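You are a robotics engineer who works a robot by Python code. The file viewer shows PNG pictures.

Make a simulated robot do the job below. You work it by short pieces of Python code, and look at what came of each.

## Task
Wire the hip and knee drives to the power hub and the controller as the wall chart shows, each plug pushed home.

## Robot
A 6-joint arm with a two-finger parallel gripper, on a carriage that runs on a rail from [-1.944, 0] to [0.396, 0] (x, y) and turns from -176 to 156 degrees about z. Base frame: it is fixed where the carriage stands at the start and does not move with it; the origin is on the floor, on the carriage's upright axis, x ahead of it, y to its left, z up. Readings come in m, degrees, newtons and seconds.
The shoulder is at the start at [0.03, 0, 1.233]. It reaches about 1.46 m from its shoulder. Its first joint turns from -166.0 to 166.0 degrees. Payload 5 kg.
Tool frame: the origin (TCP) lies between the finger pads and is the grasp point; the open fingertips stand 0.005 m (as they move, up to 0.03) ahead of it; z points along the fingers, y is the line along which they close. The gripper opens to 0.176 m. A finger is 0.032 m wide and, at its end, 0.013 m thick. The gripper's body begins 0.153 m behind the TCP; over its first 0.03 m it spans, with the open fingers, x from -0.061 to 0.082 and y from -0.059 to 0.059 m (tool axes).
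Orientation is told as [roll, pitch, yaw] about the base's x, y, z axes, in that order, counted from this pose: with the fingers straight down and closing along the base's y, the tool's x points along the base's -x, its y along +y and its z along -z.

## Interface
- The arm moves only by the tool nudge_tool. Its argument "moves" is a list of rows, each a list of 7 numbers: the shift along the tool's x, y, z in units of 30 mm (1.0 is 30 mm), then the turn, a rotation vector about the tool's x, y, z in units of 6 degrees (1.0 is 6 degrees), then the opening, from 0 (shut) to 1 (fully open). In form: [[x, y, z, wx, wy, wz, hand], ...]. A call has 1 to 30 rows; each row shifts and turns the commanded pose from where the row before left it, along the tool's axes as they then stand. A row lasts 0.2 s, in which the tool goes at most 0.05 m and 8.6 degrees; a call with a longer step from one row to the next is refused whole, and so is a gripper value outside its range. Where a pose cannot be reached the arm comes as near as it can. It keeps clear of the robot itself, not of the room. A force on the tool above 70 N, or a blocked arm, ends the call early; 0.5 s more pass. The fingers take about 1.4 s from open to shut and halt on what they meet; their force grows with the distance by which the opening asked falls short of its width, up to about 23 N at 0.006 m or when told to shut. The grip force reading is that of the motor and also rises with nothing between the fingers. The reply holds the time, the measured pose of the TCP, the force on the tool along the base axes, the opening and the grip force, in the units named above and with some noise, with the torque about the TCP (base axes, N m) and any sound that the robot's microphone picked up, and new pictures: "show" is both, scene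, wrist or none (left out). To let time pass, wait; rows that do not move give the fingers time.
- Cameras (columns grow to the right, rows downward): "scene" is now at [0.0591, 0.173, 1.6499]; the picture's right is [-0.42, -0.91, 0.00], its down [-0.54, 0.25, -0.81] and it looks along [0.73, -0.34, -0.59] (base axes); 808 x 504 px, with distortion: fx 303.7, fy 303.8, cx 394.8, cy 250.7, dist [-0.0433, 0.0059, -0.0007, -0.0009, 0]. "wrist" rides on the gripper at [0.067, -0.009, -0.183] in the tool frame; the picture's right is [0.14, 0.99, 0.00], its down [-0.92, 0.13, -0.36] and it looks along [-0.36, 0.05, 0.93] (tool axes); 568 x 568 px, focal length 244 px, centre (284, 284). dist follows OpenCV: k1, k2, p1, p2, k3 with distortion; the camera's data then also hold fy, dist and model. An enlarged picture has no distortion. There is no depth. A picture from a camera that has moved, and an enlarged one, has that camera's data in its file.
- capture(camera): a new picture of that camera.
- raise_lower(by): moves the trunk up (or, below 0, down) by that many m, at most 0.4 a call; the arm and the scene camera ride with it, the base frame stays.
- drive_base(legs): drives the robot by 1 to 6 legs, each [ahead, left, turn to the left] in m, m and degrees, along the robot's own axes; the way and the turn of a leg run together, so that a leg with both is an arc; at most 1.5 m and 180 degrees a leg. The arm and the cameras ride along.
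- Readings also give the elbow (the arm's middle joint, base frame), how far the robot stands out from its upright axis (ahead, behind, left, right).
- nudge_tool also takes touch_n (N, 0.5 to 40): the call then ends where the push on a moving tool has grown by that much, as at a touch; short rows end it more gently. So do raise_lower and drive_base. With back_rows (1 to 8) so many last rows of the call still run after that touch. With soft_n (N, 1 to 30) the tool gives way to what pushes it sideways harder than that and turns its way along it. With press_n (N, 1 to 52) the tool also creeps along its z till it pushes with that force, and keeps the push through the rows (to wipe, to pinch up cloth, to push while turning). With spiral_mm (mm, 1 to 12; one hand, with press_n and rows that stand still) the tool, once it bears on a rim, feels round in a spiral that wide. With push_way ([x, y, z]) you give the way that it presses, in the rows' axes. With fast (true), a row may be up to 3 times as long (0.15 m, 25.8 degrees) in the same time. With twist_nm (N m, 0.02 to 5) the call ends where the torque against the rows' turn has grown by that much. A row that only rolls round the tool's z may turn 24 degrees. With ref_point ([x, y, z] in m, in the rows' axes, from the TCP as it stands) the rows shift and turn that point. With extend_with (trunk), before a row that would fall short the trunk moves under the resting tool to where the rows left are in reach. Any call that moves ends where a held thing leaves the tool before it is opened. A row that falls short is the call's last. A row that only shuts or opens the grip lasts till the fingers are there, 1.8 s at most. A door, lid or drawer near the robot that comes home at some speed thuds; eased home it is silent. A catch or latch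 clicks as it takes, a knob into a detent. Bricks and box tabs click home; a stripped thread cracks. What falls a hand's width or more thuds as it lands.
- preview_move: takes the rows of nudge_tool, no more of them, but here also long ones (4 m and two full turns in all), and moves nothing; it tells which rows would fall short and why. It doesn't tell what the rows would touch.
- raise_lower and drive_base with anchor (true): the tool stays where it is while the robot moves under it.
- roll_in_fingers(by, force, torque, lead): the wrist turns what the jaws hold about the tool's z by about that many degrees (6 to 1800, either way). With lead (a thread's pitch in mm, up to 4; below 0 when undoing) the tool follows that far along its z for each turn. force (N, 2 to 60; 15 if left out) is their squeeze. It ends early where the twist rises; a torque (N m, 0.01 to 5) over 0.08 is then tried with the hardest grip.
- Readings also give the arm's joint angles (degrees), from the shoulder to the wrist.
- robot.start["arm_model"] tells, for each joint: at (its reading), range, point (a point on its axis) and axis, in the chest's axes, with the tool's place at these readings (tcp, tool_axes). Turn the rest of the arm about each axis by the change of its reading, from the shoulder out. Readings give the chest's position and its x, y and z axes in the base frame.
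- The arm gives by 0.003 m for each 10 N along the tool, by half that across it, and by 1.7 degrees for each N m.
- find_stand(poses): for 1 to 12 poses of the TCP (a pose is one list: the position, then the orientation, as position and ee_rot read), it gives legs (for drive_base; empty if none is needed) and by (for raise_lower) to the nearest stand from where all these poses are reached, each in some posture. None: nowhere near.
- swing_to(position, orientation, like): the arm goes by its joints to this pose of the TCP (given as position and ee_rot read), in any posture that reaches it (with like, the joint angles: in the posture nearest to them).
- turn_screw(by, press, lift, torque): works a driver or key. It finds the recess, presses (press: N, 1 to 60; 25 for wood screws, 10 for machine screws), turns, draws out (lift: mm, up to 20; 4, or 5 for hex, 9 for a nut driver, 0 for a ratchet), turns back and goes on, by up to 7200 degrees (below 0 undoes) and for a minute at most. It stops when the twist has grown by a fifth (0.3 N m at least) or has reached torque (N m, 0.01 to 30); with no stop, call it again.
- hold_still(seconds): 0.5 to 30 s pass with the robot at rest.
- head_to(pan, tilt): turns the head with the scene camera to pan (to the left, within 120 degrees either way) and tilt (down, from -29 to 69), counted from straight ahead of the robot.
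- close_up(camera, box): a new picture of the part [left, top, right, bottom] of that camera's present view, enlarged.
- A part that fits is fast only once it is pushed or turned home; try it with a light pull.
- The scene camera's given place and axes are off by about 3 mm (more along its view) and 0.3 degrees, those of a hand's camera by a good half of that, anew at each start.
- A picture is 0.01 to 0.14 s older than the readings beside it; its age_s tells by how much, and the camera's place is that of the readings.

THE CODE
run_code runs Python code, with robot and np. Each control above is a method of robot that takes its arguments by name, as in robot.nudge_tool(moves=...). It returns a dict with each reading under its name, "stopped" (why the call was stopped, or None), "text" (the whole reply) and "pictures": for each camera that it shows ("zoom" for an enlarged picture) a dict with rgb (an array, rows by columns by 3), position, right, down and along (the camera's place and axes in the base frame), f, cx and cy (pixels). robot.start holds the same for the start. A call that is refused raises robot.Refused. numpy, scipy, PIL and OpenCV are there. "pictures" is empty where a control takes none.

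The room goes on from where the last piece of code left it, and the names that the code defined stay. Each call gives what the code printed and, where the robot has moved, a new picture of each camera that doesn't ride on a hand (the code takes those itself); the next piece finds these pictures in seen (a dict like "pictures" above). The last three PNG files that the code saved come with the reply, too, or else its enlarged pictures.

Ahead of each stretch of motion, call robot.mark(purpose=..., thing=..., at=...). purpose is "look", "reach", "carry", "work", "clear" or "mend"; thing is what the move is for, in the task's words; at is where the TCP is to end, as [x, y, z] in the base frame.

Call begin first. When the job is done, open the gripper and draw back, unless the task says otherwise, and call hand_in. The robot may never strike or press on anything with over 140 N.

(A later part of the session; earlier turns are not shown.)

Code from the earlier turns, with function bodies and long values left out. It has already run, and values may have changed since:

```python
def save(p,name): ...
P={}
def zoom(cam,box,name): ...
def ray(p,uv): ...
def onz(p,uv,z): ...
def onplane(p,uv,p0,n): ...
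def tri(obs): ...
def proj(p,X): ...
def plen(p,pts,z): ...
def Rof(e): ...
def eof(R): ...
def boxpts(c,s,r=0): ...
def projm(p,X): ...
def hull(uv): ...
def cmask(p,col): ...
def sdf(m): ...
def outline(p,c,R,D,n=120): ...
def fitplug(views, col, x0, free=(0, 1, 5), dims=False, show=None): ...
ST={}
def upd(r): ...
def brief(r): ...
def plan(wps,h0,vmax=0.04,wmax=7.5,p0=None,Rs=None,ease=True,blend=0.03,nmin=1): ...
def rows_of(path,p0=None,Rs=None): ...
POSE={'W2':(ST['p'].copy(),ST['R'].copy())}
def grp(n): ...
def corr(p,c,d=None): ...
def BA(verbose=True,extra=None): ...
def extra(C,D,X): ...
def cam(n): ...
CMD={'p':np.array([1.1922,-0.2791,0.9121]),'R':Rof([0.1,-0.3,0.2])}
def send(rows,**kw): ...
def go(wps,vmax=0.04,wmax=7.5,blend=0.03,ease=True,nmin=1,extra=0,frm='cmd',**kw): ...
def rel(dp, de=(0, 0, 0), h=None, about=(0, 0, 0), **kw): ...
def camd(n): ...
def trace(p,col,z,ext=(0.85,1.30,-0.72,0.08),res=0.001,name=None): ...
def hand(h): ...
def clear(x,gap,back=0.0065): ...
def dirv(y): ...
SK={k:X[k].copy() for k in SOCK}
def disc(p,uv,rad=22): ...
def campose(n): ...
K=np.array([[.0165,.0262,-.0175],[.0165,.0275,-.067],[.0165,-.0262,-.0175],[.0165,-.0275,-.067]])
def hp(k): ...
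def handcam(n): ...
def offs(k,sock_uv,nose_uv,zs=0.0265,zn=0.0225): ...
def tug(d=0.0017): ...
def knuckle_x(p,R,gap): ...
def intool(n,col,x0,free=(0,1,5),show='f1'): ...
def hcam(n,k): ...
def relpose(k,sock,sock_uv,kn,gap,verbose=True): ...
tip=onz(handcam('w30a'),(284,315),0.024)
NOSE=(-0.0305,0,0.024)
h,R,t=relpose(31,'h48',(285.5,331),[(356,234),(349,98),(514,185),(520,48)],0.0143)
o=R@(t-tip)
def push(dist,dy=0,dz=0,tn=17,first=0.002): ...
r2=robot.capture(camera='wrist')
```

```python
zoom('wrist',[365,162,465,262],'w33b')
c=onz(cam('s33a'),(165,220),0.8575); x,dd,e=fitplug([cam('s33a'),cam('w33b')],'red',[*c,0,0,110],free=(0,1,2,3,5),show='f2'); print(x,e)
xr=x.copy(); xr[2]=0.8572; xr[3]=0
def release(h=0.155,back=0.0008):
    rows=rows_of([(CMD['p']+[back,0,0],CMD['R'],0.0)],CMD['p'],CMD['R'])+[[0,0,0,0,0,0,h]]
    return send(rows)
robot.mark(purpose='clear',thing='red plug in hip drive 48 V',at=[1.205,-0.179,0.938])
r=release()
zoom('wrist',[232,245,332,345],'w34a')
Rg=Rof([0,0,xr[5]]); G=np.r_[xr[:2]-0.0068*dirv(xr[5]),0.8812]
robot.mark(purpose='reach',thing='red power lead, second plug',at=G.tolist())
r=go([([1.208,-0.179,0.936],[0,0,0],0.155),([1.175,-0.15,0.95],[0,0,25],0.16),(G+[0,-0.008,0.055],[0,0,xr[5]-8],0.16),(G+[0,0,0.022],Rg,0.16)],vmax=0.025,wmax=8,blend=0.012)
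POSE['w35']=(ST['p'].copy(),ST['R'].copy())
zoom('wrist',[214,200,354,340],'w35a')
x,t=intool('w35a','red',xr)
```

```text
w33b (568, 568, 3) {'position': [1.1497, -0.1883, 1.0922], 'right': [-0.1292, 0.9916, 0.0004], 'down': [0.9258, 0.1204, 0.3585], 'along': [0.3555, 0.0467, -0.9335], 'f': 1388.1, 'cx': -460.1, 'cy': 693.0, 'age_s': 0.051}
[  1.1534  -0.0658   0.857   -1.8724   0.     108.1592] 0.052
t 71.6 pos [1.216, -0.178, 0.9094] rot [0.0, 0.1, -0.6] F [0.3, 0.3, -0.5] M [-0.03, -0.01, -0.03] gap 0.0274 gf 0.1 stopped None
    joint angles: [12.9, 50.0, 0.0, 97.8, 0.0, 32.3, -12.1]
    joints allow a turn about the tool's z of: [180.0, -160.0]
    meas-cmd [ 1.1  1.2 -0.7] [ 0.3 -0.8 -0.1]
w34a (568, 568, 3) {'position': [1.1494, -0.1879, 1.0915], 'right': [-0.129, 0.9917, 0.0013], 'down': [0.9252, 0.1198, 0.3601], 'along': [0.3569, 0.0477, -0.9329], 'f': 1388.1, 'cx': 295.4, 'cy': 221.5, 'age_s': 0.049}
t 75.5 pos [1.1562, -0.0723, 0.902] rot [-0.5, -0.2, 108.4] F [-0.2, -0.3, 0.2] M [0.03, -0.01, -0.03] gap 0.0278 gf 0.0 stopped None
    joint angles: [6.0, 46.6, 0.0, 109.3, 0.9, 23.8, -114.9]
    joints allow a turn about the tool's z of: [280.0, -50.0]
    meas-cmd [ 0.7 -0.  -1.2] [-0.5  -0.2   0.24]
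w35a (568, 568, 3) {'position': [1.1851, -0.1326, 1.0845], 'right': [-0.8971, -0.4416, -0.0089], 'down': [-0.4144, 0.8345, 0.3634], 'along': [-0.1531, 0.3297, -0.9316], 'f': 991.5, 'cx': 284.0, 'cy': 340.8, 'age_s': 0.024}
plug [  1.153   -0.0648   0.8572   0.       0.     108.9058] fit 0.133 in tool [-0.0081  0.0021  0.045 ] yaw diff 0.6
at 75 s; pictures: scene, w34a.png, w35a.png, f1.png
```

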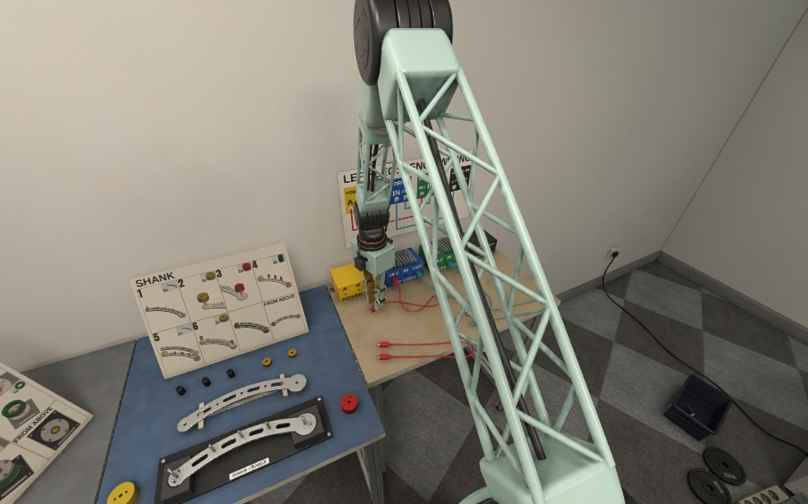

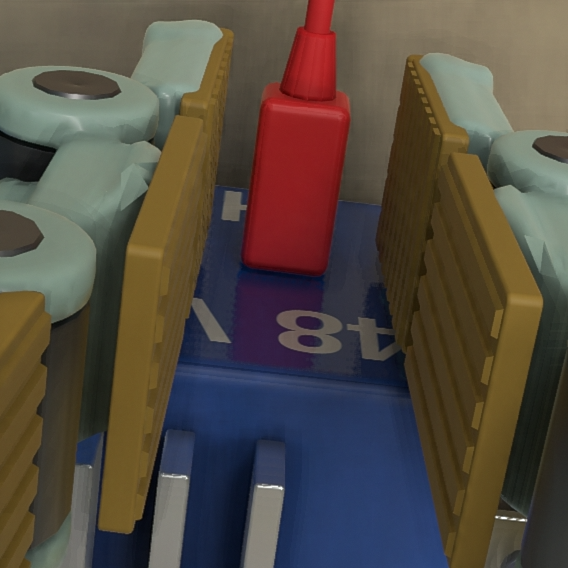

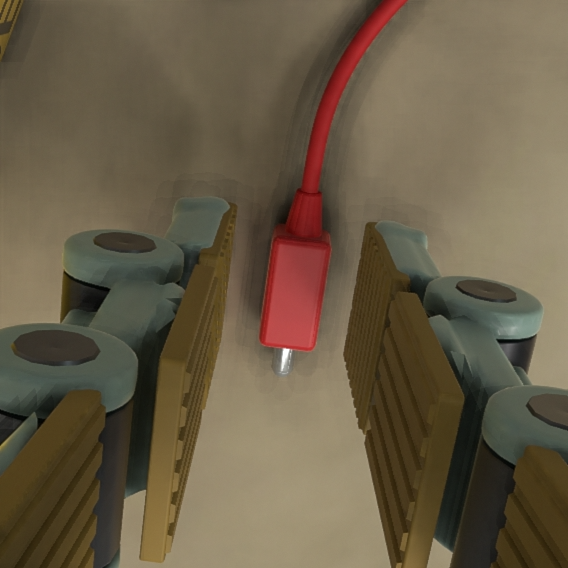

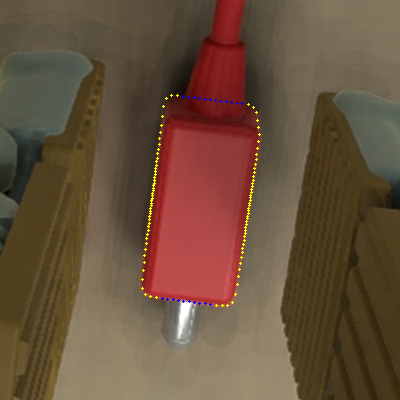

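```python
def descend(k,x,col,back=0.0072,zg=0.8815):
    pc,Rc=campose('w%da'%k); ph,_=hp(k)
    g=x[:2]-back*dirv(x[5]); d=np.r_[g-pc[:2],zg-ph[2]]
    r=rel(d,(0,0,x[5]-eof(Rc)[2]),vmax=0.008)
    k+=1; POSE['w%d'%k]=(ST['p'].copy(),ST['R'].copy()); zoom('wrist',[224,214,344,334],'w%da'%k)
    x,t=intool('w%da'%k,col,x)
    if r['stopped'] is None and abs(t[1])<0.0035 and -0.0105<t[0]<-0.005 and abs(r['force'][2])<3:
        r=hand(0.0); k+=1; POSE['w%d'%k]=(ST['p'].copy(),ST['R'].copy()); zoom('wrist',[232,245,332,345],'w%da'%k)
        u=proj(P['S1'],x[:3]); zoom('scene',[u[0]-25,u[1]-25,u[0]+25,u[1]+15],'s%da'%k); print('grasp',k,hp(k)[0],eof(hp(k)[1]))
    return x,t
x,t=descend(35,x,'red')
```

```text
t 76.7 pos [1.1538, -0.0718, 0.8822] rot [-0.7, -0.3, 108.9] F [1.4, -0.1, 0.2] M [0.0, 0.07, 0.02] gap 0.0278 gf 0.1 stopped None
    joint angles: [6.1, 48.1, 0.0, 109.6, 1.3, 22.0, -116.0]
    joints allow a turn about the tool's z of: [290.0, -50.0]
    meas-cmd [ 0.1  0.1 -0.4] [-0.7  -0.3   0.13]
w36a (568, 568, 3) {'position': [1.182, -0.1343, 1.0642], 'right': [-0.8935, -0.449, -0.0104], 'down': [-0.4216, 0.8305, 0.364], 'along': [-0.1549, 0.3295, -0.9314], 'f': 1156.7, 'cx': 284.0, 'cy': 331.3, 'age_s': 0.038}
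plug [  1.1516  -0.0666   0.8572   0.       0.     108.5904] fit 0.087 in tool [-0.0074 -0.      0.0248] yaw diff -0.2
t 77.5 pos [1.1538, -0.0719, 0.8819] rot [-0.8, -0.3, 108.9] F [-0.2, -0.2, -0.2] M [-0.01, 0.01, 0.01] gap 0.0141 gf 22.5 stopped None
    mean force: [0.1, -0.05, 0.1]
    joint angles: [6.1, 48.1, 0.0, 109.6, 1.3, 21.9, -115.9]
    joints allow a turn about the tool's z of: [290.0, -50.0]
    meas-cmd [ 0.1 -0.  -0.7] [-0.8  -0.3   0.13]
w37a (568, 568, 3) {'position': [1.182, -0.1344, 1.0639], 'right': [-0.8935, -0.449, -0.0105], 'down': [-0.4217, 0.8306, 0.3638], 'along': [-0.1547, 0.3294, -0.9314], 'f': 1388.1, 'cx': 295.4, 'cy': 221.5, 'age_s': 0.036}
s37a (507, 808, 3) {'position': [0.45, 0.1734, 1.6499], 'right': [-0.4212, -0.907, 0.0], 'down': [-0.5366, 0.2492, -0.8062], 'along': [0.7312, -0.3396, -0.5916], 'f': 3817.4, 'cx': 683.7, 'cy': -411.0, 'age_s': 0.04}
grasp 37 [ 1.1538 -0.0729  0.8818] [ -0.6941  -0.2193 108.8318]
at 78 s; pictures: scene, f1.png, w37a.png, s37a.png
```

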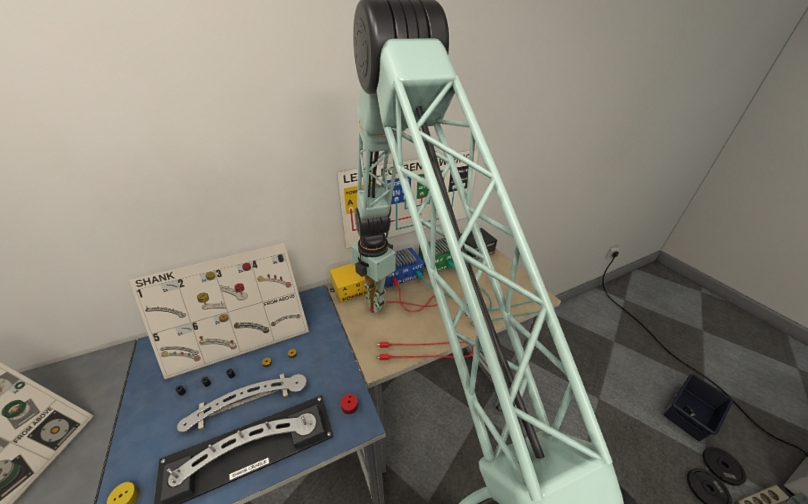

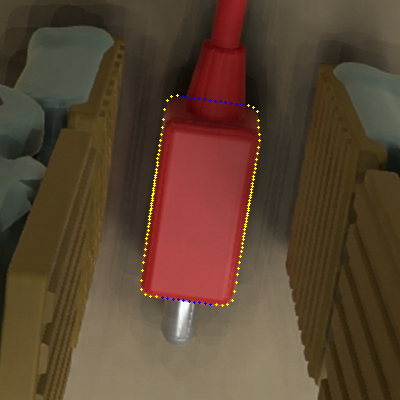

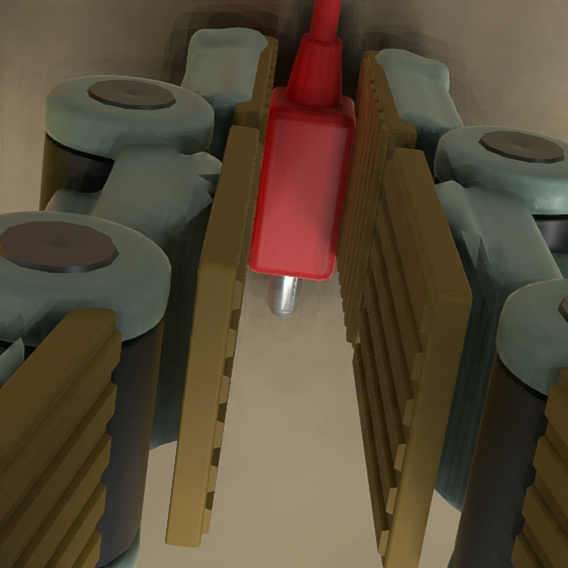

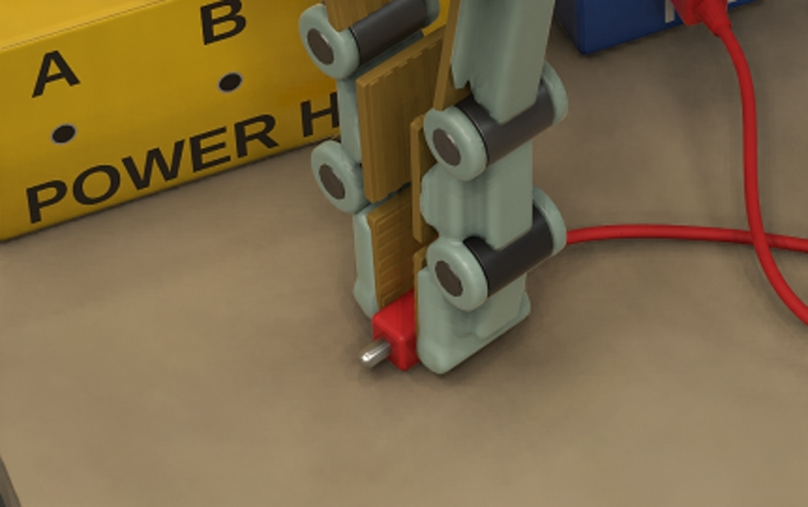

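```python
print(SK['C'],SK['h48'])
p,R=hp(37); Xp,e=tri([(hcam('w37a',37),(282.5,309)),(cam('s37a'),(367,359))]); print(Xp,e,R.T@(Xp-p))
yC=SK['C'][1]+0.0008; ZI=0.9103
robot.mark(purpose='carry',thing='red power lead, plug for power hub C',at=[1.2015,yC,ZI])
r=go([([1.156,-0.074,0.902],[0,0,98],None),([1.172,-0.085,0.915],[0.3,0.3,20],None),([1.188,yC,ZI],[0.4,0.4,0.3],None),([1.2015,yC,ZI],[0.4,0.4,0.3],None)],vmax=0.010,wmax=7.5,blend=0.006)
def look(k):
    POSE['w%d'%k]=(ST['p'].copy(),ST['R'].copy()); zoom('wrist',[232,245,332,345],'w%da'%k)
    u=proj(P['S1'],ST['p']); zoom('scene',[u[0]-25,u[1]-17,u[0]+25,u[1]+23],'s%da'%k); print('hand',hp(k)[0],eof(hp(k)[1]).round(2))
def autokn(k,gap):
    p,R=hp(k); Kk=K.copy(); Kk[:,1]+=np.sign(Kk[:,1])*(gap-0.0173)/2
    return [tuple(u) if 14<u[1]<490 else None for u in projm(cam('s%da'%k),p+Kk@R.T)+[-2,1]]
look(38)
```

```text
[ 1.2368 -0.09    0.8858] [ 1.2367 -0.18    0.8858]
[ 1.1444 -0.0454  0.8589] [0.0, 0.0] [-0.029   0.0003  0.0229]
t 81.6 pos [1.203, -0.0896, 0.909] rot [0.7, 0.1, 0.4] F [0.0, 0.1, -0.6] M [-0.03, 0.04, 0.03] gap 0.0141 gf 23.0 stopped None
    joint angles: [7.0, 48.5, 0.0, 102.0, 1.3, 29.8, -8.4]
    joints allow a turn about the tool's z of: [180.0, -160.0]
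    meas-cmd [ 1.5 -0.4 -1.3] [ 0.3 -0.3  0.1]
w38a (568, 568, 3) {'position': [1.1375, -0.1003, 1.0924], 'right': [-0.1454, 0.9894, 0.0109], 'down': [0.9231, 0.1317, 0.3613], 'along': [0.356, 0.0626, -0.9323], 'f': 1388.1, 'cx': 295.4, 'cy': 221.5, 'age_s': 0.027}
s38a (507, 808, 3) {'position': [0.4502, 0.1734, 1.6499], 'right': [-0.4211, -0.907, 0.0001], 'down': [-0.5367, 0.2491, -0.8062], 'along': [0.7312, -0.3396, -0.5917], 'f': 3834.5, 'cx': 683.2, 'cy': -238.7, 'age_s': 0.031}
hand [ 1.2029 -0.0892  0.9095] [0.65 0.14 0.42]
at 82 s; pictures: scene, w38a.png, s38a.png
```

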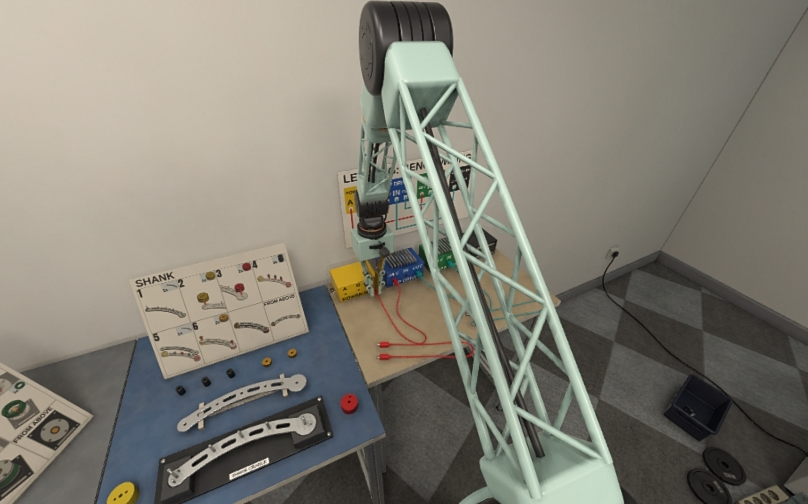

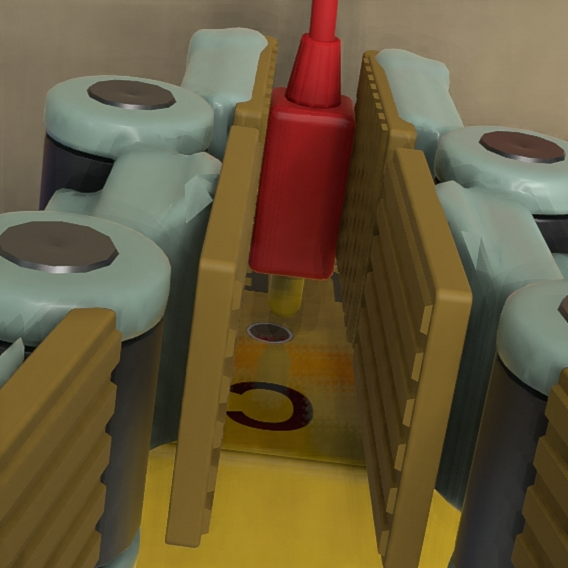

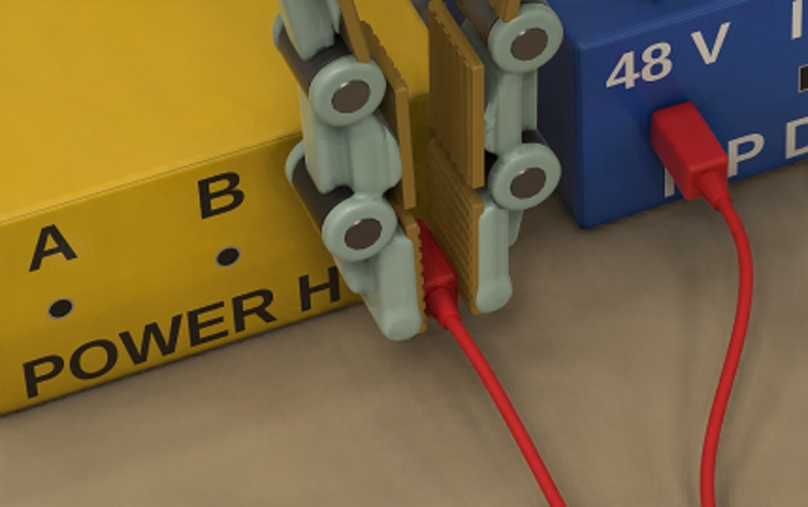

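```python
h,R,t=relpose(38,'C',(270,332.5),autokn(38,0.0141),0.0141)
tip=onz(handcam('w38a'),(284,315),0.0237); o=R@(t-tip); print(tip,o*1e3)
r=rel([0.0005,o[1],o[2]],(-0.2,0,-0.3),about=tip,vmax=0.002)
look(39)
```

```text
38 hand [ 1.2031 -0.0893  0.9098] d [ 0.2 -0.1  0.3] socket in tool [-0.0338 -0.0012  0.0239] res [-0.4 -0.4  0.6  0.2] rot [0.65 0.14 0.42]
[-0.0303  0.0007  0.0237] [ 3.4443 -1.9215 -0.1925]
t 82.1 pos [1.2032, -0.0899, 0.9091] rot [0.7, 0.1, 0.0] F [0.6, -0.1, 0.6] M [0.06, 0.02, 0.04] gap 0.0141 gf 22.6 stopped None
    joint angles: [7.1, 48.5, 0.0, 102.0, 1.4, 29.6, -8.2]
    joints allow a turn about the tool's z of: [180.0, -160.0]
    meas-cmd [ 1.2  1.  -1. ] [ 0.5 -0.3  0. ]
w39a (568, 568, 3) {'position': [1.1366, -0.102, 1.0927], 'right': [-0.1372, 0.9904, 0.0124], 'down': [0.9228, 0.1232, 0.3649], 'along': [0.3599, 0.0615, -0.931], 'f': 1388.1, 'cx': 295.4, 'cy': 221.5, 'age_s': 0.026}
s39a (507, 808, 3) {'position': [0.45, 0.1734, 1.6499], 'right': [-0.4212, -0.907, 0.0], 'down': [-0.5366, 0.2492, -0.8062], 'along': [0.7312, -0.3396, -0.5916], 'f': 3834.5, 'cx': 683.2, 'cy': -237.5, 'age_s': 0.03}
hand [ 1.2029 -0.0903  0.9098] [ 0.71  0.04 -0.02]
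at 82 s; pictures: scene, w39a.png, s39a.png
```

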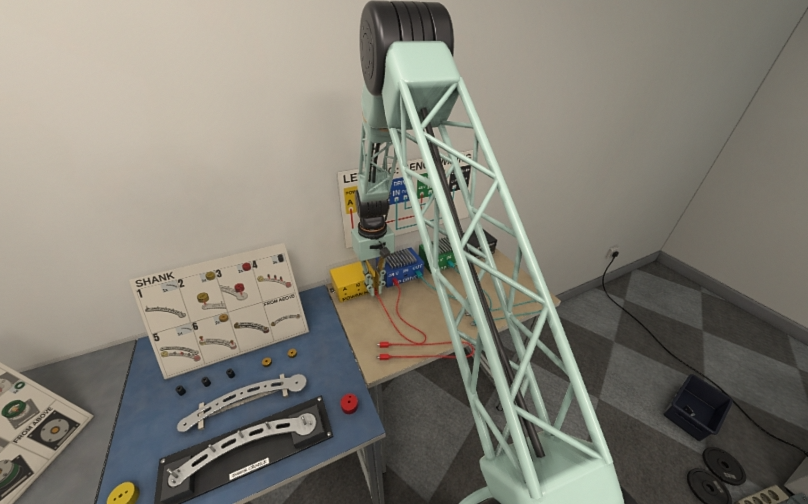

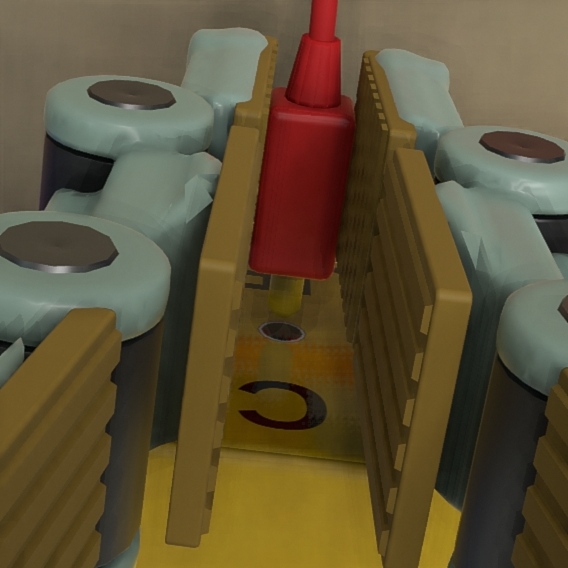

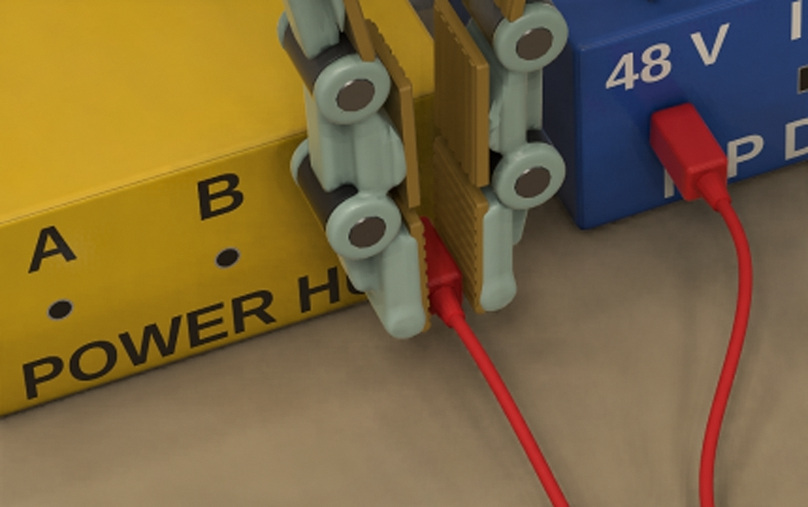

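```python
def tug(target=2.6):
    f=ST['r']['force'][0]; d=float(np.clip((target-f)/3200,0.0003,0.007)); x0=ST['p'][0]
    r=rel([-d,0,0],vmax=max(0.0009,d/3),ease=False,extra=3); print('    moved back mm',round((x0-ST['p'][0])*1e3,2)); return r
robot.mark(purpose='work',thing='red plug into power hub C',at=[1.216,-0.090,0.910])
r=push(0.024,0,0)
zoom('wrist',[232,245,332,345],'w40a')
if 'snap' in r['text']:
    r=tug(); POSE['w41']=(ST['p'].copy(),ST['R'].copy()); zoom('wrist',[232,245,332,345],'w41a')
zoom('scene',[360,300,500,380],'s41a')
```

```text
t 85.0 pos [1.2139, -0.0902, 0.912] rot [0.6, 0.5, 0.0] F [-3.7, 0.7, 2.8] M [0.05, 0.13, 0.03] gap 0.0141 gf 22.7 stopped stopped in row 12: the force on the tool changed by as much as was asked; the commanded pose now lies on the row's line, as far along as the tool got
    joint angles: [6.9, 49.2, 0.0, 99.7, 1.1, 31.7, -7.7]
    joints allow a turn about the tool's z of: [180.0, -160.0]
    heard: snap
    stopped in row 12: the force on the tool changed by as much as was asked; the commanded pose now lies on the row's line, as far along as the tool got
    meas-cmd [0. 0. 0.] [0. 0. 0.]
w40a (568, 568, 3) {'position': [1.1508, -0.102, 1.0947], 'right': [-0.1404, 0.9901, 0.0122], 'down': [0.9258, 0.1269, 0.3561], 'along': [0.351, 0.0612, -0.9343], 'f': 1388.1, 'cx': 295.4, 'cy': 221.5, 'age_s': 0.043}
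t 86.3 pos [1.2134, -0.0902, 0.9115] rot [0.5, -0.6, 0.1] F [3.3, 2.4, 1.7] M [0.04, -0.1, 0.03] gap 0.0141 gf 22.5 stopped None
    mean force: [2.54, 2.17, 1.93]
    joint angles: [6.9, 48.9, 0.0, 100.7, 1.0, 30.0, -7.7]
    joints allow a turn about the tool's z of: [180.0, -160.0]
    meas-cmd [ 1.5  0.  -0.5] [-0.1 -1.1  0.1]
    moved back mm 0.5
w41a (568, 568, 3) {'position': [1.1465, -0.1014, 1.092], 'right': [-0.1394, 0.9902, 0.0066], 'down': [0.9194, 0.1269, 0.3724], 'along': [0.3678, 0.0581, -0.9281], 'f': 1388.1, 'cx': 295.4, 'cy': 221.5, 'age_s': 0.05}
s41a (507, 808, 3) {'position': [0.4499, 0.1735, 1.6499], 'right': [-0.4211, -0.907, 0.0], 'down': [-0.5366, 0.2491, -0.8063], 'along': [0.7313, -0.3396, -0.5916], 'f': 1730.8, 'cx': 199.5, 'cy': -261.3, 'age_s': 0.021}
at 86 s; pictures: scene, w40a.png, w41a.png, s41a.png
```

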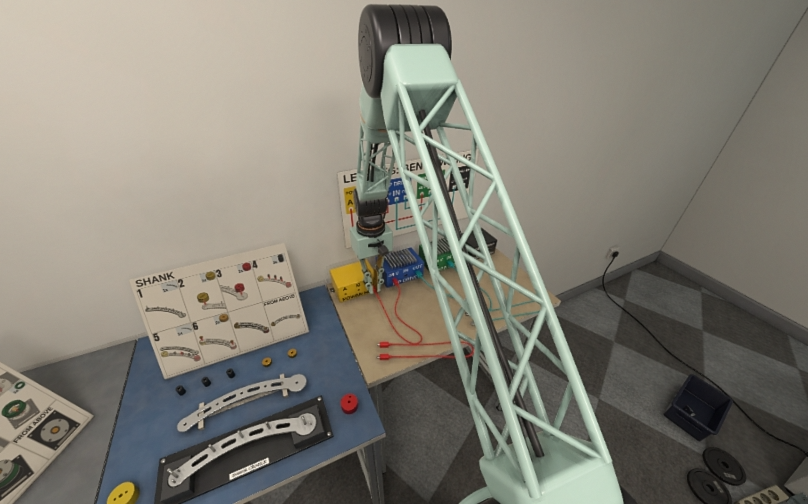

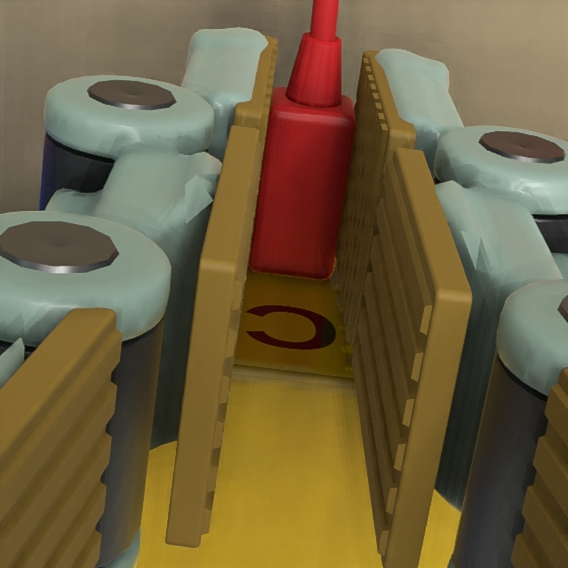

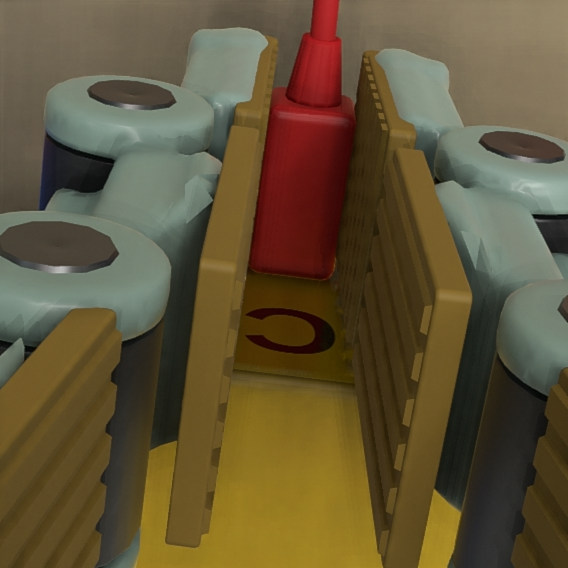

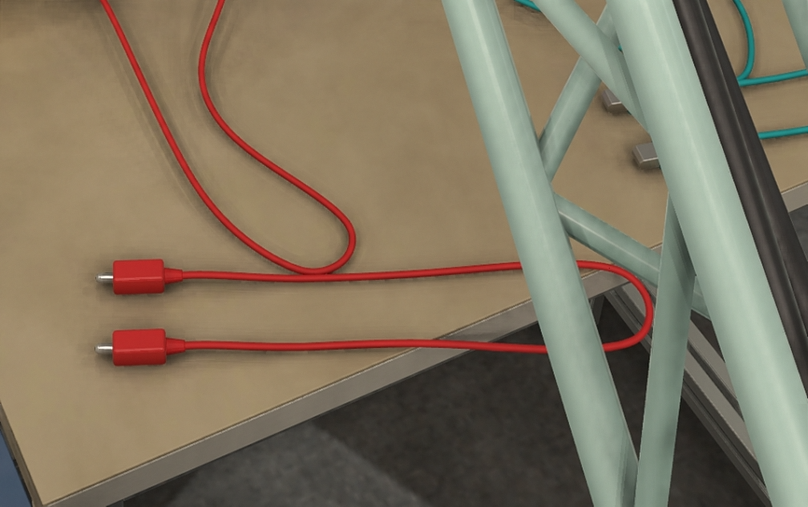

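```python
zoom('scene',[366,332,416,367],'s41b')
for uv in [(305,360),(305,183)]:
    c=onz(cam('s41b'),uv,0.8572); xr,dd,e=fitplug([cam('s41b')],'red',[*c,0,0,66],free=(0,1,5),show='f2'); print(xr,e)
robot.mark(purpose='clear',thing='red plug in power hub C',at=[1.205,-0.09,0.938])
r=release()
zoom('wrist',[232,245,332,345],'w42a')
Rg=Rof([0,0,xr[5]]); G=np.r_[xr[:2]-0.0072*dirv(xr[5]),0.8812]
robot.mark(purpose='reach',thing='second red power lead, first plug',at=G.tolist())
r=go([([1.206,-0.09,0.938],[0,0,0],0.155),([1.15,-0.08,0.958],[0,0,15],0.16),(G+[0.012,0,0.06],[0,0,xr[5]-4],0.16),(G+[0,0,0.022],Rg,0.16)],vmax=0.03,wmax=8,blend=0.015)
POSE['w43']=(ST['p'].copy(),ST['R'].copy())
zoom('wrist',[214,200,354,340],'w43a')
x,t=intool('w43a','red',xr)
```

```text
s41b (507, 808, 3) {'position': [0.4499, 0.1735, 1.6499], 'right': [-0.4211, -0.907, 0.0], 'down': [-0.5366, 0.2491, -0.8063], 'along': [0.7313, -0.3396, -0.5916], 'f': 4327.0, 'cx': 457.5, 'cy': -1162.6, 'age_s': 0.021}
[ 0.9582 -0.0205  0.8572  0.      0.     67.291 ] 0.094
[ 0.9988 -0.0375  0.8572  0.      0.     67.2722] 0.105
t 87.2 pos [1.2133, -0.0904, 0.9105] rot [0.7, -0.1, 0.1] F [0.9, -0.5, 0.5] M [-0.01, 0.03, 0.03] gap 0.0274 gf 0.1 stopped None
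    joint angles: [7.1, 49.0, 0.0, 100.5, 1.4, 30.4, -8.2]
    joints allow a turn about the tool's z of: [180.0, -160.0]
    meas-cmd [ 0.6 -0.2 -1.5] [ 0.1 -0.6  0.1]
w42a (568, 568, 3) {'position': [1.1473, -0.1027, 1.0929], 'right': [-0.1412, 0.9899, 0.012], 'down': [0.9217, 0.127, 0.3665], 'along': [0.3613, 0.0629, -0.9304], 'f': 1388.1, 'cx': 295.4, 'cy': 221.5, 'age_s': 0.048}
t 90.3 pos [0.9967, -0.0457, 0.8986] rot [-0.7, -0.3, 67.5] F [-0.3, -1.0, 0.7] M [-0.04, -0.01, 0.01] gap 0.0282 gf 0.1 stopped None
    joint angles: [4.7, 41.3, 0.0, 130.6, 0.3, 7.4, -72.2]
    joints allow a turn about the tool's z of: [240.0, -100.0]
    meas-cmd [ 0.7 -1.6 -4.6] [-0.7  -0.3   0.23]
w43a (568, 568, 3) {'position': [0.979, -0.11, 1.0812], 'right': [-0.9672, 0.2539, -0.0118], 'down': [0.2322, 0.9016, 0.3649], 'along': [0.1032, 0.3502, -0.931], 'f': 991.5, 'cx': 284.0, 'cy': 340.8, 'age_s': 0.025}
plug [ 0.9985 -0.0372  0.8572  0.      0.     68.0567] fit 0.141 in tool [-0.0078  0.0034  0.0418] yaw diff 0.7
at 90 s; pictures: scene, w42a.png, w43a.png, f1.png
```

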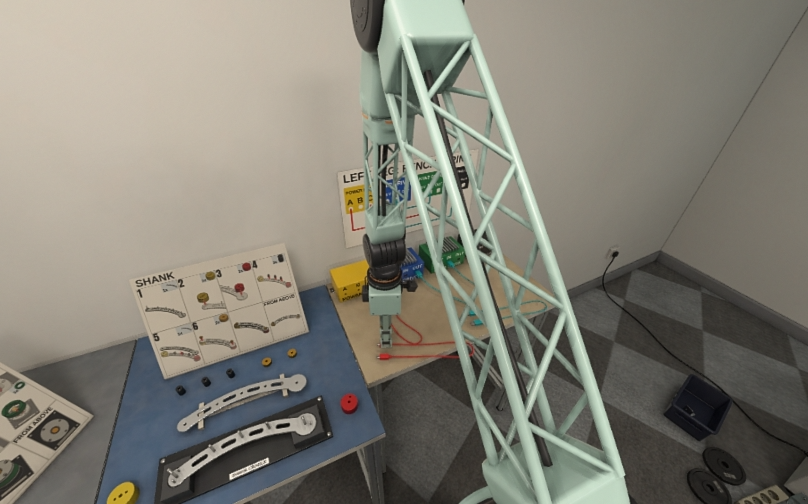

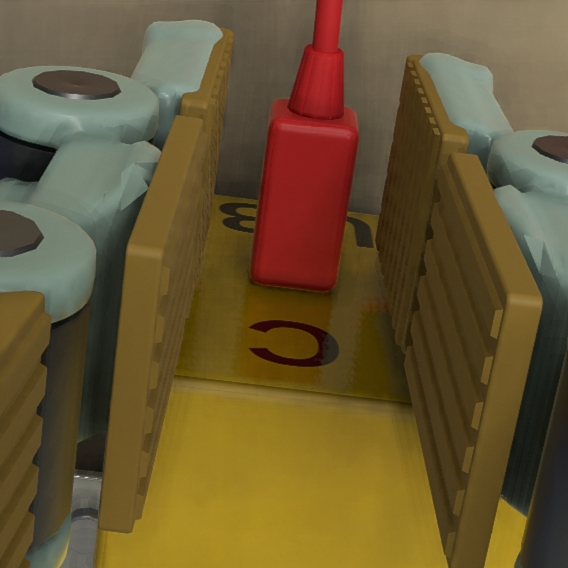

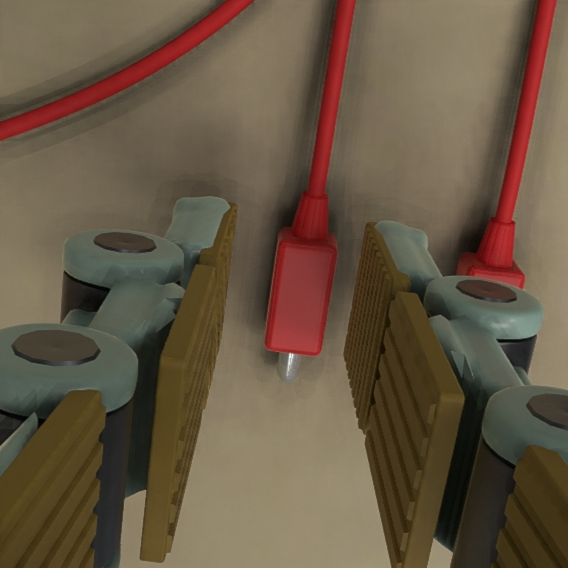

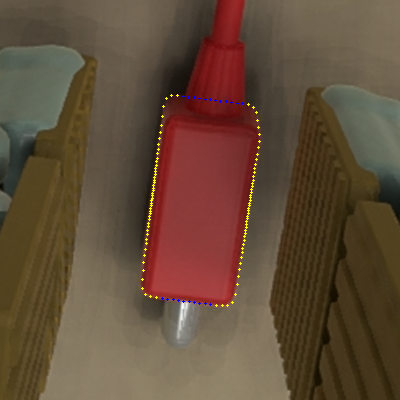

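```python
x,t=descend(43,x,'red')
```

```text
t 91.8 pos [0.9948, -0.0432, 0.8811] rot [-0.7, -0.2, 67.8] F [0.9, 0.3, -0.7] M [-0.04, -0.03, -0.01] gap 0.0282 gf 0.1 stopped None
    joint angles: [4.6, 43.0, 0.0, 130.8, 0.2, 5.4, -72.4]
    joints allow a turn about the tool's z of: [250.0, -100.0]
    meas-cmd [ 1.2 -0.9 -4.8] [-0.7  -0.2  -0.15]
w44a (568, 568, 3) {'position': [0.9767, -0.1088, 1.0625], 'right': [-0.969, 0.2466, -0.0115], 'down': [0.2257, 0.9038, 0.3637], 'along': [0.1001, 0.3498, -0.9314], 'f': 1156.7, 'cx': 284.0, 'cy': 331.3, 'age_s': 0.022}
plug [ 0.9977 -0.0383  0.8572  0.      0.     67.8492] fit 0.071 in tool [-0.0067  0.0004  0.023 ] yaw diff 0.0
t 92.4 pos [0.9947, -0.0431, 0.8814] rot [-0.7, -0.2, 67.8] F [-0.5, -0.8, 1.9] M [0.01, 0.03, 0.03] gap 0.014 gf 23.0 stopped None
    mean force: [-0.08, 0.32, 0.94]
    joint angles: [4.6, 43.0, 0.0, 130.8, 0.0, 5.4, -72.2]
    joints allow a turn about the tool's z of: [250.0, -100.0]
    meas-cmd [ 1.1 -0.8 -4.5] [-0.7  -0.2  -0.15]
w45a (568, 568, 3) {'position': [0.9766, -0.1087, 1.0628], 'right': [-0.969, 0.2467, -0.0116], 'down': [0.2258, 0.9039, 0.3635], 'along': [0.1002, 0.3496, -0.9315], 'f': 1388.1, 'cx': 295.4, 'cy': 221.5, 'age_s': 0.037}
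s45a (507, 808, 3) {'position': [0.4499, 0.1734, 1.65], 'right': [-0.4212, -0.907, 0.0], 'down': [-0.5366, 0.2492, -0.8062], 'along': [0.7312, -0.3395, -0.5916], 'f': 3792.1, 'cx': 560.5, 'cy': -861.2, 'age_s': 0.041}
grasp 45 [ 0.9949 -0.0438  0.881 ] [-0.6783 -0.1649 67.7984]
at 92 s; pictures: scene, f1.png, w45a.png, s45a.png
```

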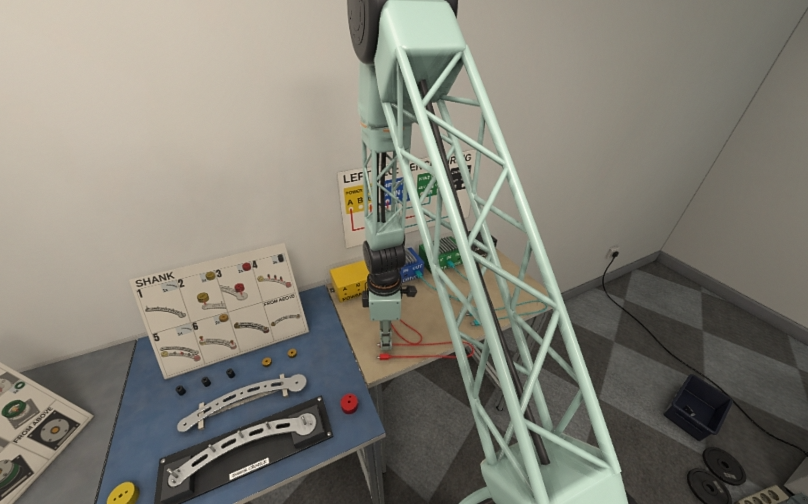

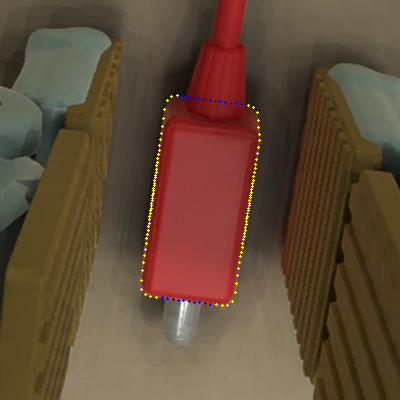

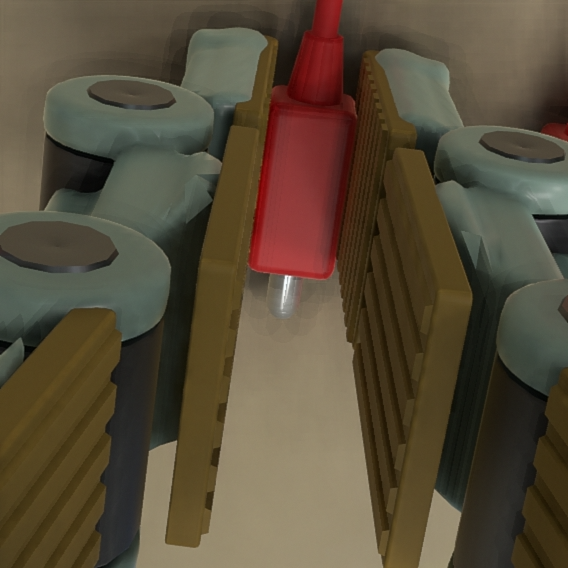

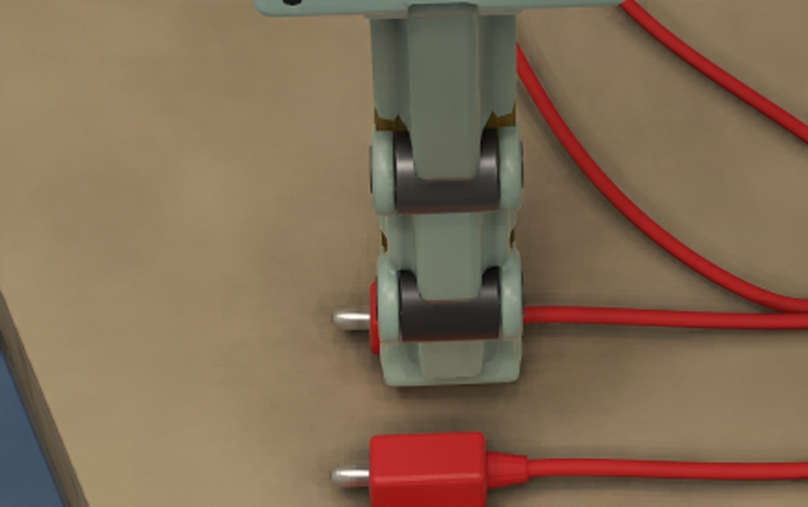

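```python
y=SK['k48'][1]; ZI=0.9097+0.003
robot.mark(purpose='carry',thing='second red power lead, plug for knee drive 48 V',at=[1.199,y,0.9097])
r=go([([1.003,-0.042,0.925],[0,0,66],None),([1.055,-0.065,0.995],[0,0,50],None),([1.13,-0.21,1.02],[0,0,18],None),([1.168,-0.36,0.965],[0,0.3,0],None),([1.183,y,ZI+0.002],[0.2,0.4,0],None),([1.198,y,ZI],[0.2,0.4,0],None)],vmax=0.024,wmax=7.5,blend=0.012)
look(46)
r2=robot.capture(camera='wrist'); P['W46']=r2['pictures']['wrist']; save(P['W46'],'W46.png')
```

```text
t 97.9 pos [1.2004, -0.3758, 0.9096] rot [-0.1, -0.1, 0.2] F [0.0, 0.2, 0.1] M [-0.01, -0.01, 0.0] gap 0.014 gf 22.2 stopped None
    joint angles: [25.9, 52.7, 0.0, 90.3, 0.0, 36.8, -26.0]
    joints allow a turn about the tool's z of: [200.0, -140.0]
    meas-cmd [ 2.4 -1.  -3.1] [-0.3 -0.5  0.2]
w46a (568, 568, 3) {'position': [1.1331, -0.3848, 1.0926], 'right': [-0.1432, 0.9897, -0.0031], 'down': [0.9213, 0.1344, 0.3649], 'along': [0.3615, 0.0493, -0.9311], 'f': 1388.1, 'cx': 295.4, 'cy': 221.5, 'age_s': 0.042}
s46a (507, 808, 3) {'position': [0.4499, 0.1734, 1.65], 'right': [-0.4212, -0.907, 0.0], 'down': [-0.5365, 0.2492, -0.8063], 'along': [0.7313, -0.3396, -0.5916], 'f': 3825.9, 'cx': -190.2, 'cy': 29.2, 'age_s': 0.046}
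hand [ 1.1999 -0.3758  0.91  ] [-0.13 -0.12  0.26]
at 98 s; pictures: scene, w46a.png, s46a.png, W46.png
```

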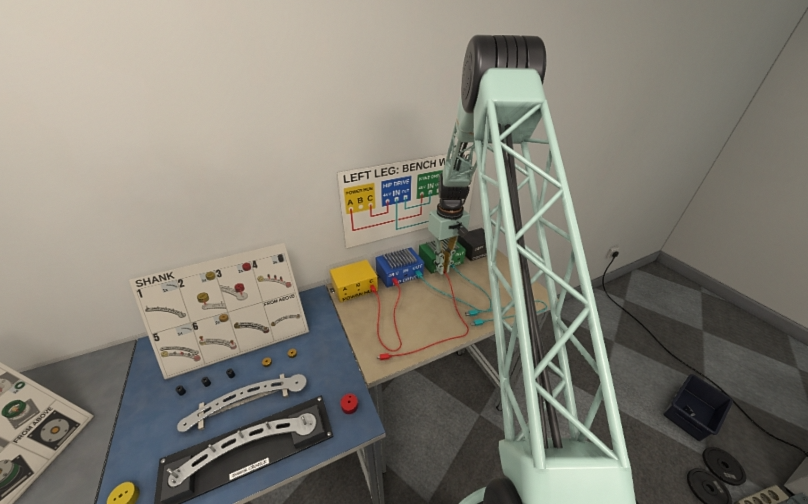

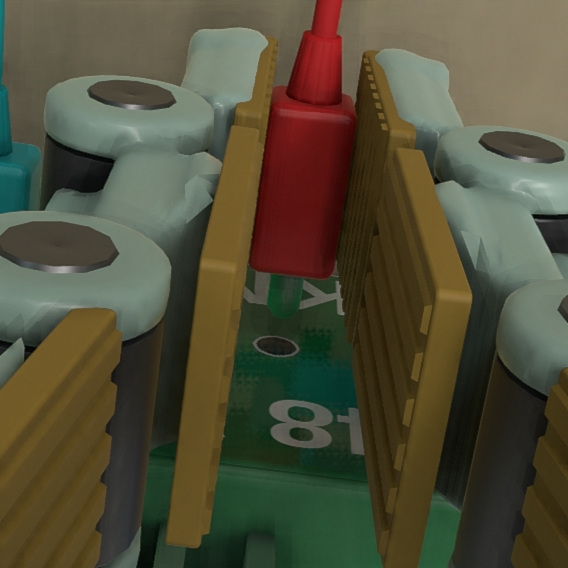

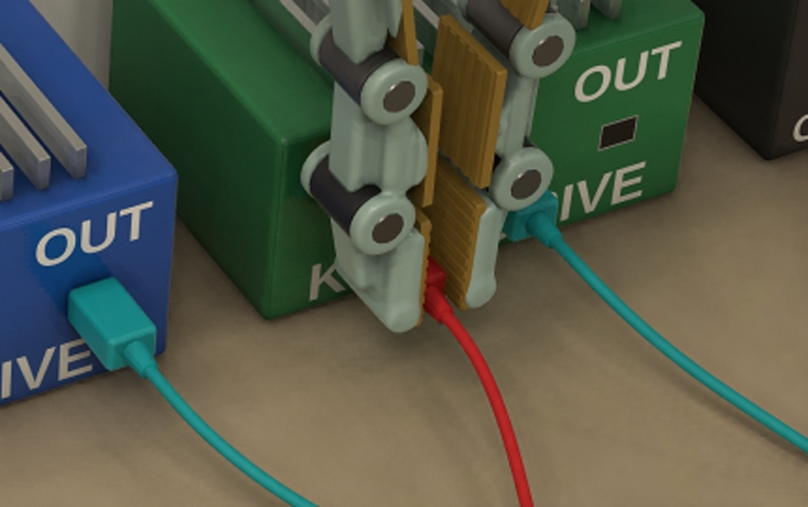

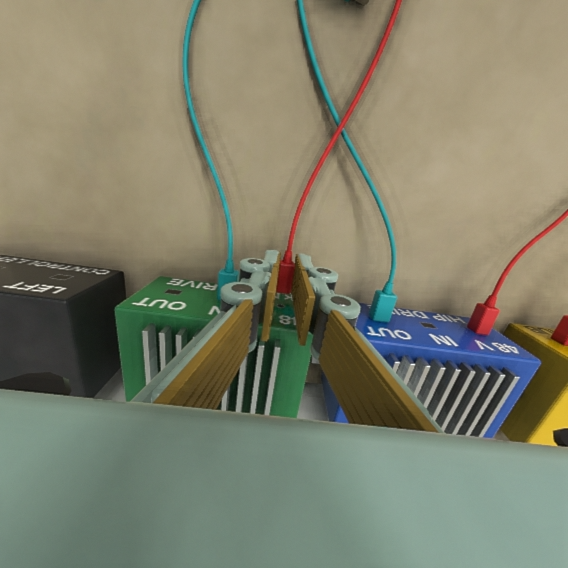

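```python
h,R,t=relpose(46,'k48',(276.3,346.5),autokn(46,0.014),0.014)
tip=onz(handcam('w46a'),(282.5,315),0.0232); o=R@(t-tip); print(tip,o*1e3)
```

```text
46 hand [ 1.2001 -0.3751  0.9098] d [ 0.2  0.8 -0.2] socket in tool [-0.0362  0.0002  0.024 ] res [-0.2 -0.5  0.5  0.4] rot [-0.13 -0.12  0.26]
[-0.0301  0.0005  0.0232] [ 6.0556 -0.2479 -0.7796]
at 98 s; pictures: none, as the robot has not moved
```

```python
robot.mark(purpose='work',thing='red plug into knee drive 48 V',at=[1.216,-0.375,0.910])
r=push(0.028,-0.0003,-0.0004,first=0.004)
zoom('wrist',[232,245,332,345],'w47a')
if 'snap' in r['text']:
    r=tug(); POSE['w48']=(ST['p'].copy(),ST['R'].copy()); zoom('wrist',[232,245,332,345],'w48a')
zoom('scene',[364,335,414,370],'s48a')
```

```text
t 101.3 pos [1.2161, -0.3756, 0.9097] rot [0.1, 0.6, 0.0] F [-4.0, -1.3, 0.7] M [-0.03, 0.3, -0.02] gap 0.014 gf 22.3 stopped stopped in row 15: the force on the tool changed by as much as was asked; the commanded pose now lies on the row's line, as far along as the tool got
    joint angles: [25.5, 53.8, 0.0, 87.2, -0.3, 39.5, -25.1]
    joints allow a turn about the tool's z of: [190.0, -140.0]
    heard: snap
    stopped in row 15: the force on the tool changed by as much as was asked; the commanded pose now lies on the row's line, as far along as the tool got
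    meas-cmd [0. 0. 0.] [0. 0. 0.]
w47a (568, 568, 3) {'position': [1.1518, -0.383, 1.0938], 'right': [-0.1388, 0.9903, 0.0028], 'down': [0.927, 0.1289, 0.3523], 'along': [0.3485, 0.0514, -0.9359], 'f': 1388.1, 'cx': 295.4, 'cy': 221.5, 'age_s': 0.051}
t 102.6 pos [1.2157, -0.3756, 0.9093] rot [0.0, -0.2, 0.1] F [0.1, 0.8, -2.8] M [0.02, 0.11, -0.01] gap 0.014 gf 21.9 stopped None
    mean force: [-0.09, 0.9, -2.67]
    joint angles: [25.5, 53.5, 0.0, 88.1, 0.2, 38.2, -25.6]
    joints allow a turn about the tool's z of: [190.0, -140.0]
    meas-cmd [ 1.7  0.  -0.4] [-0.1 -0.8  0.1]
    moved back mm 0.4
w48a (568, 568, 3) {'position': [1.1481, -0.3838, 1.0929], 'right': [-0.1402, 0.9902, -0.0009], 'down': [0.9208, 0.1307, 0.3676], 'along': [0.3641, 0.0507, -0.93], 'f': 1388.1, 'cx': 295.4, 'cy': 221.5, 'age_s': 0.048}
s48a (507, 808, 3) {'position': [0.4501, 0.1734, 1.6499], 'right': [-0.4211, -0.907, 0.0], 'down': [-0.5367, 0.2491, -0.8062], 'along': [0.7312, -0.3395, -0.5917], 'f': 4327.0, 'cx': 486.9, 'cy': -1206.0, 'age_s': 0.052}
at 103 s; pictures: scene, w47a.png, w48a.png, s48a.png
```

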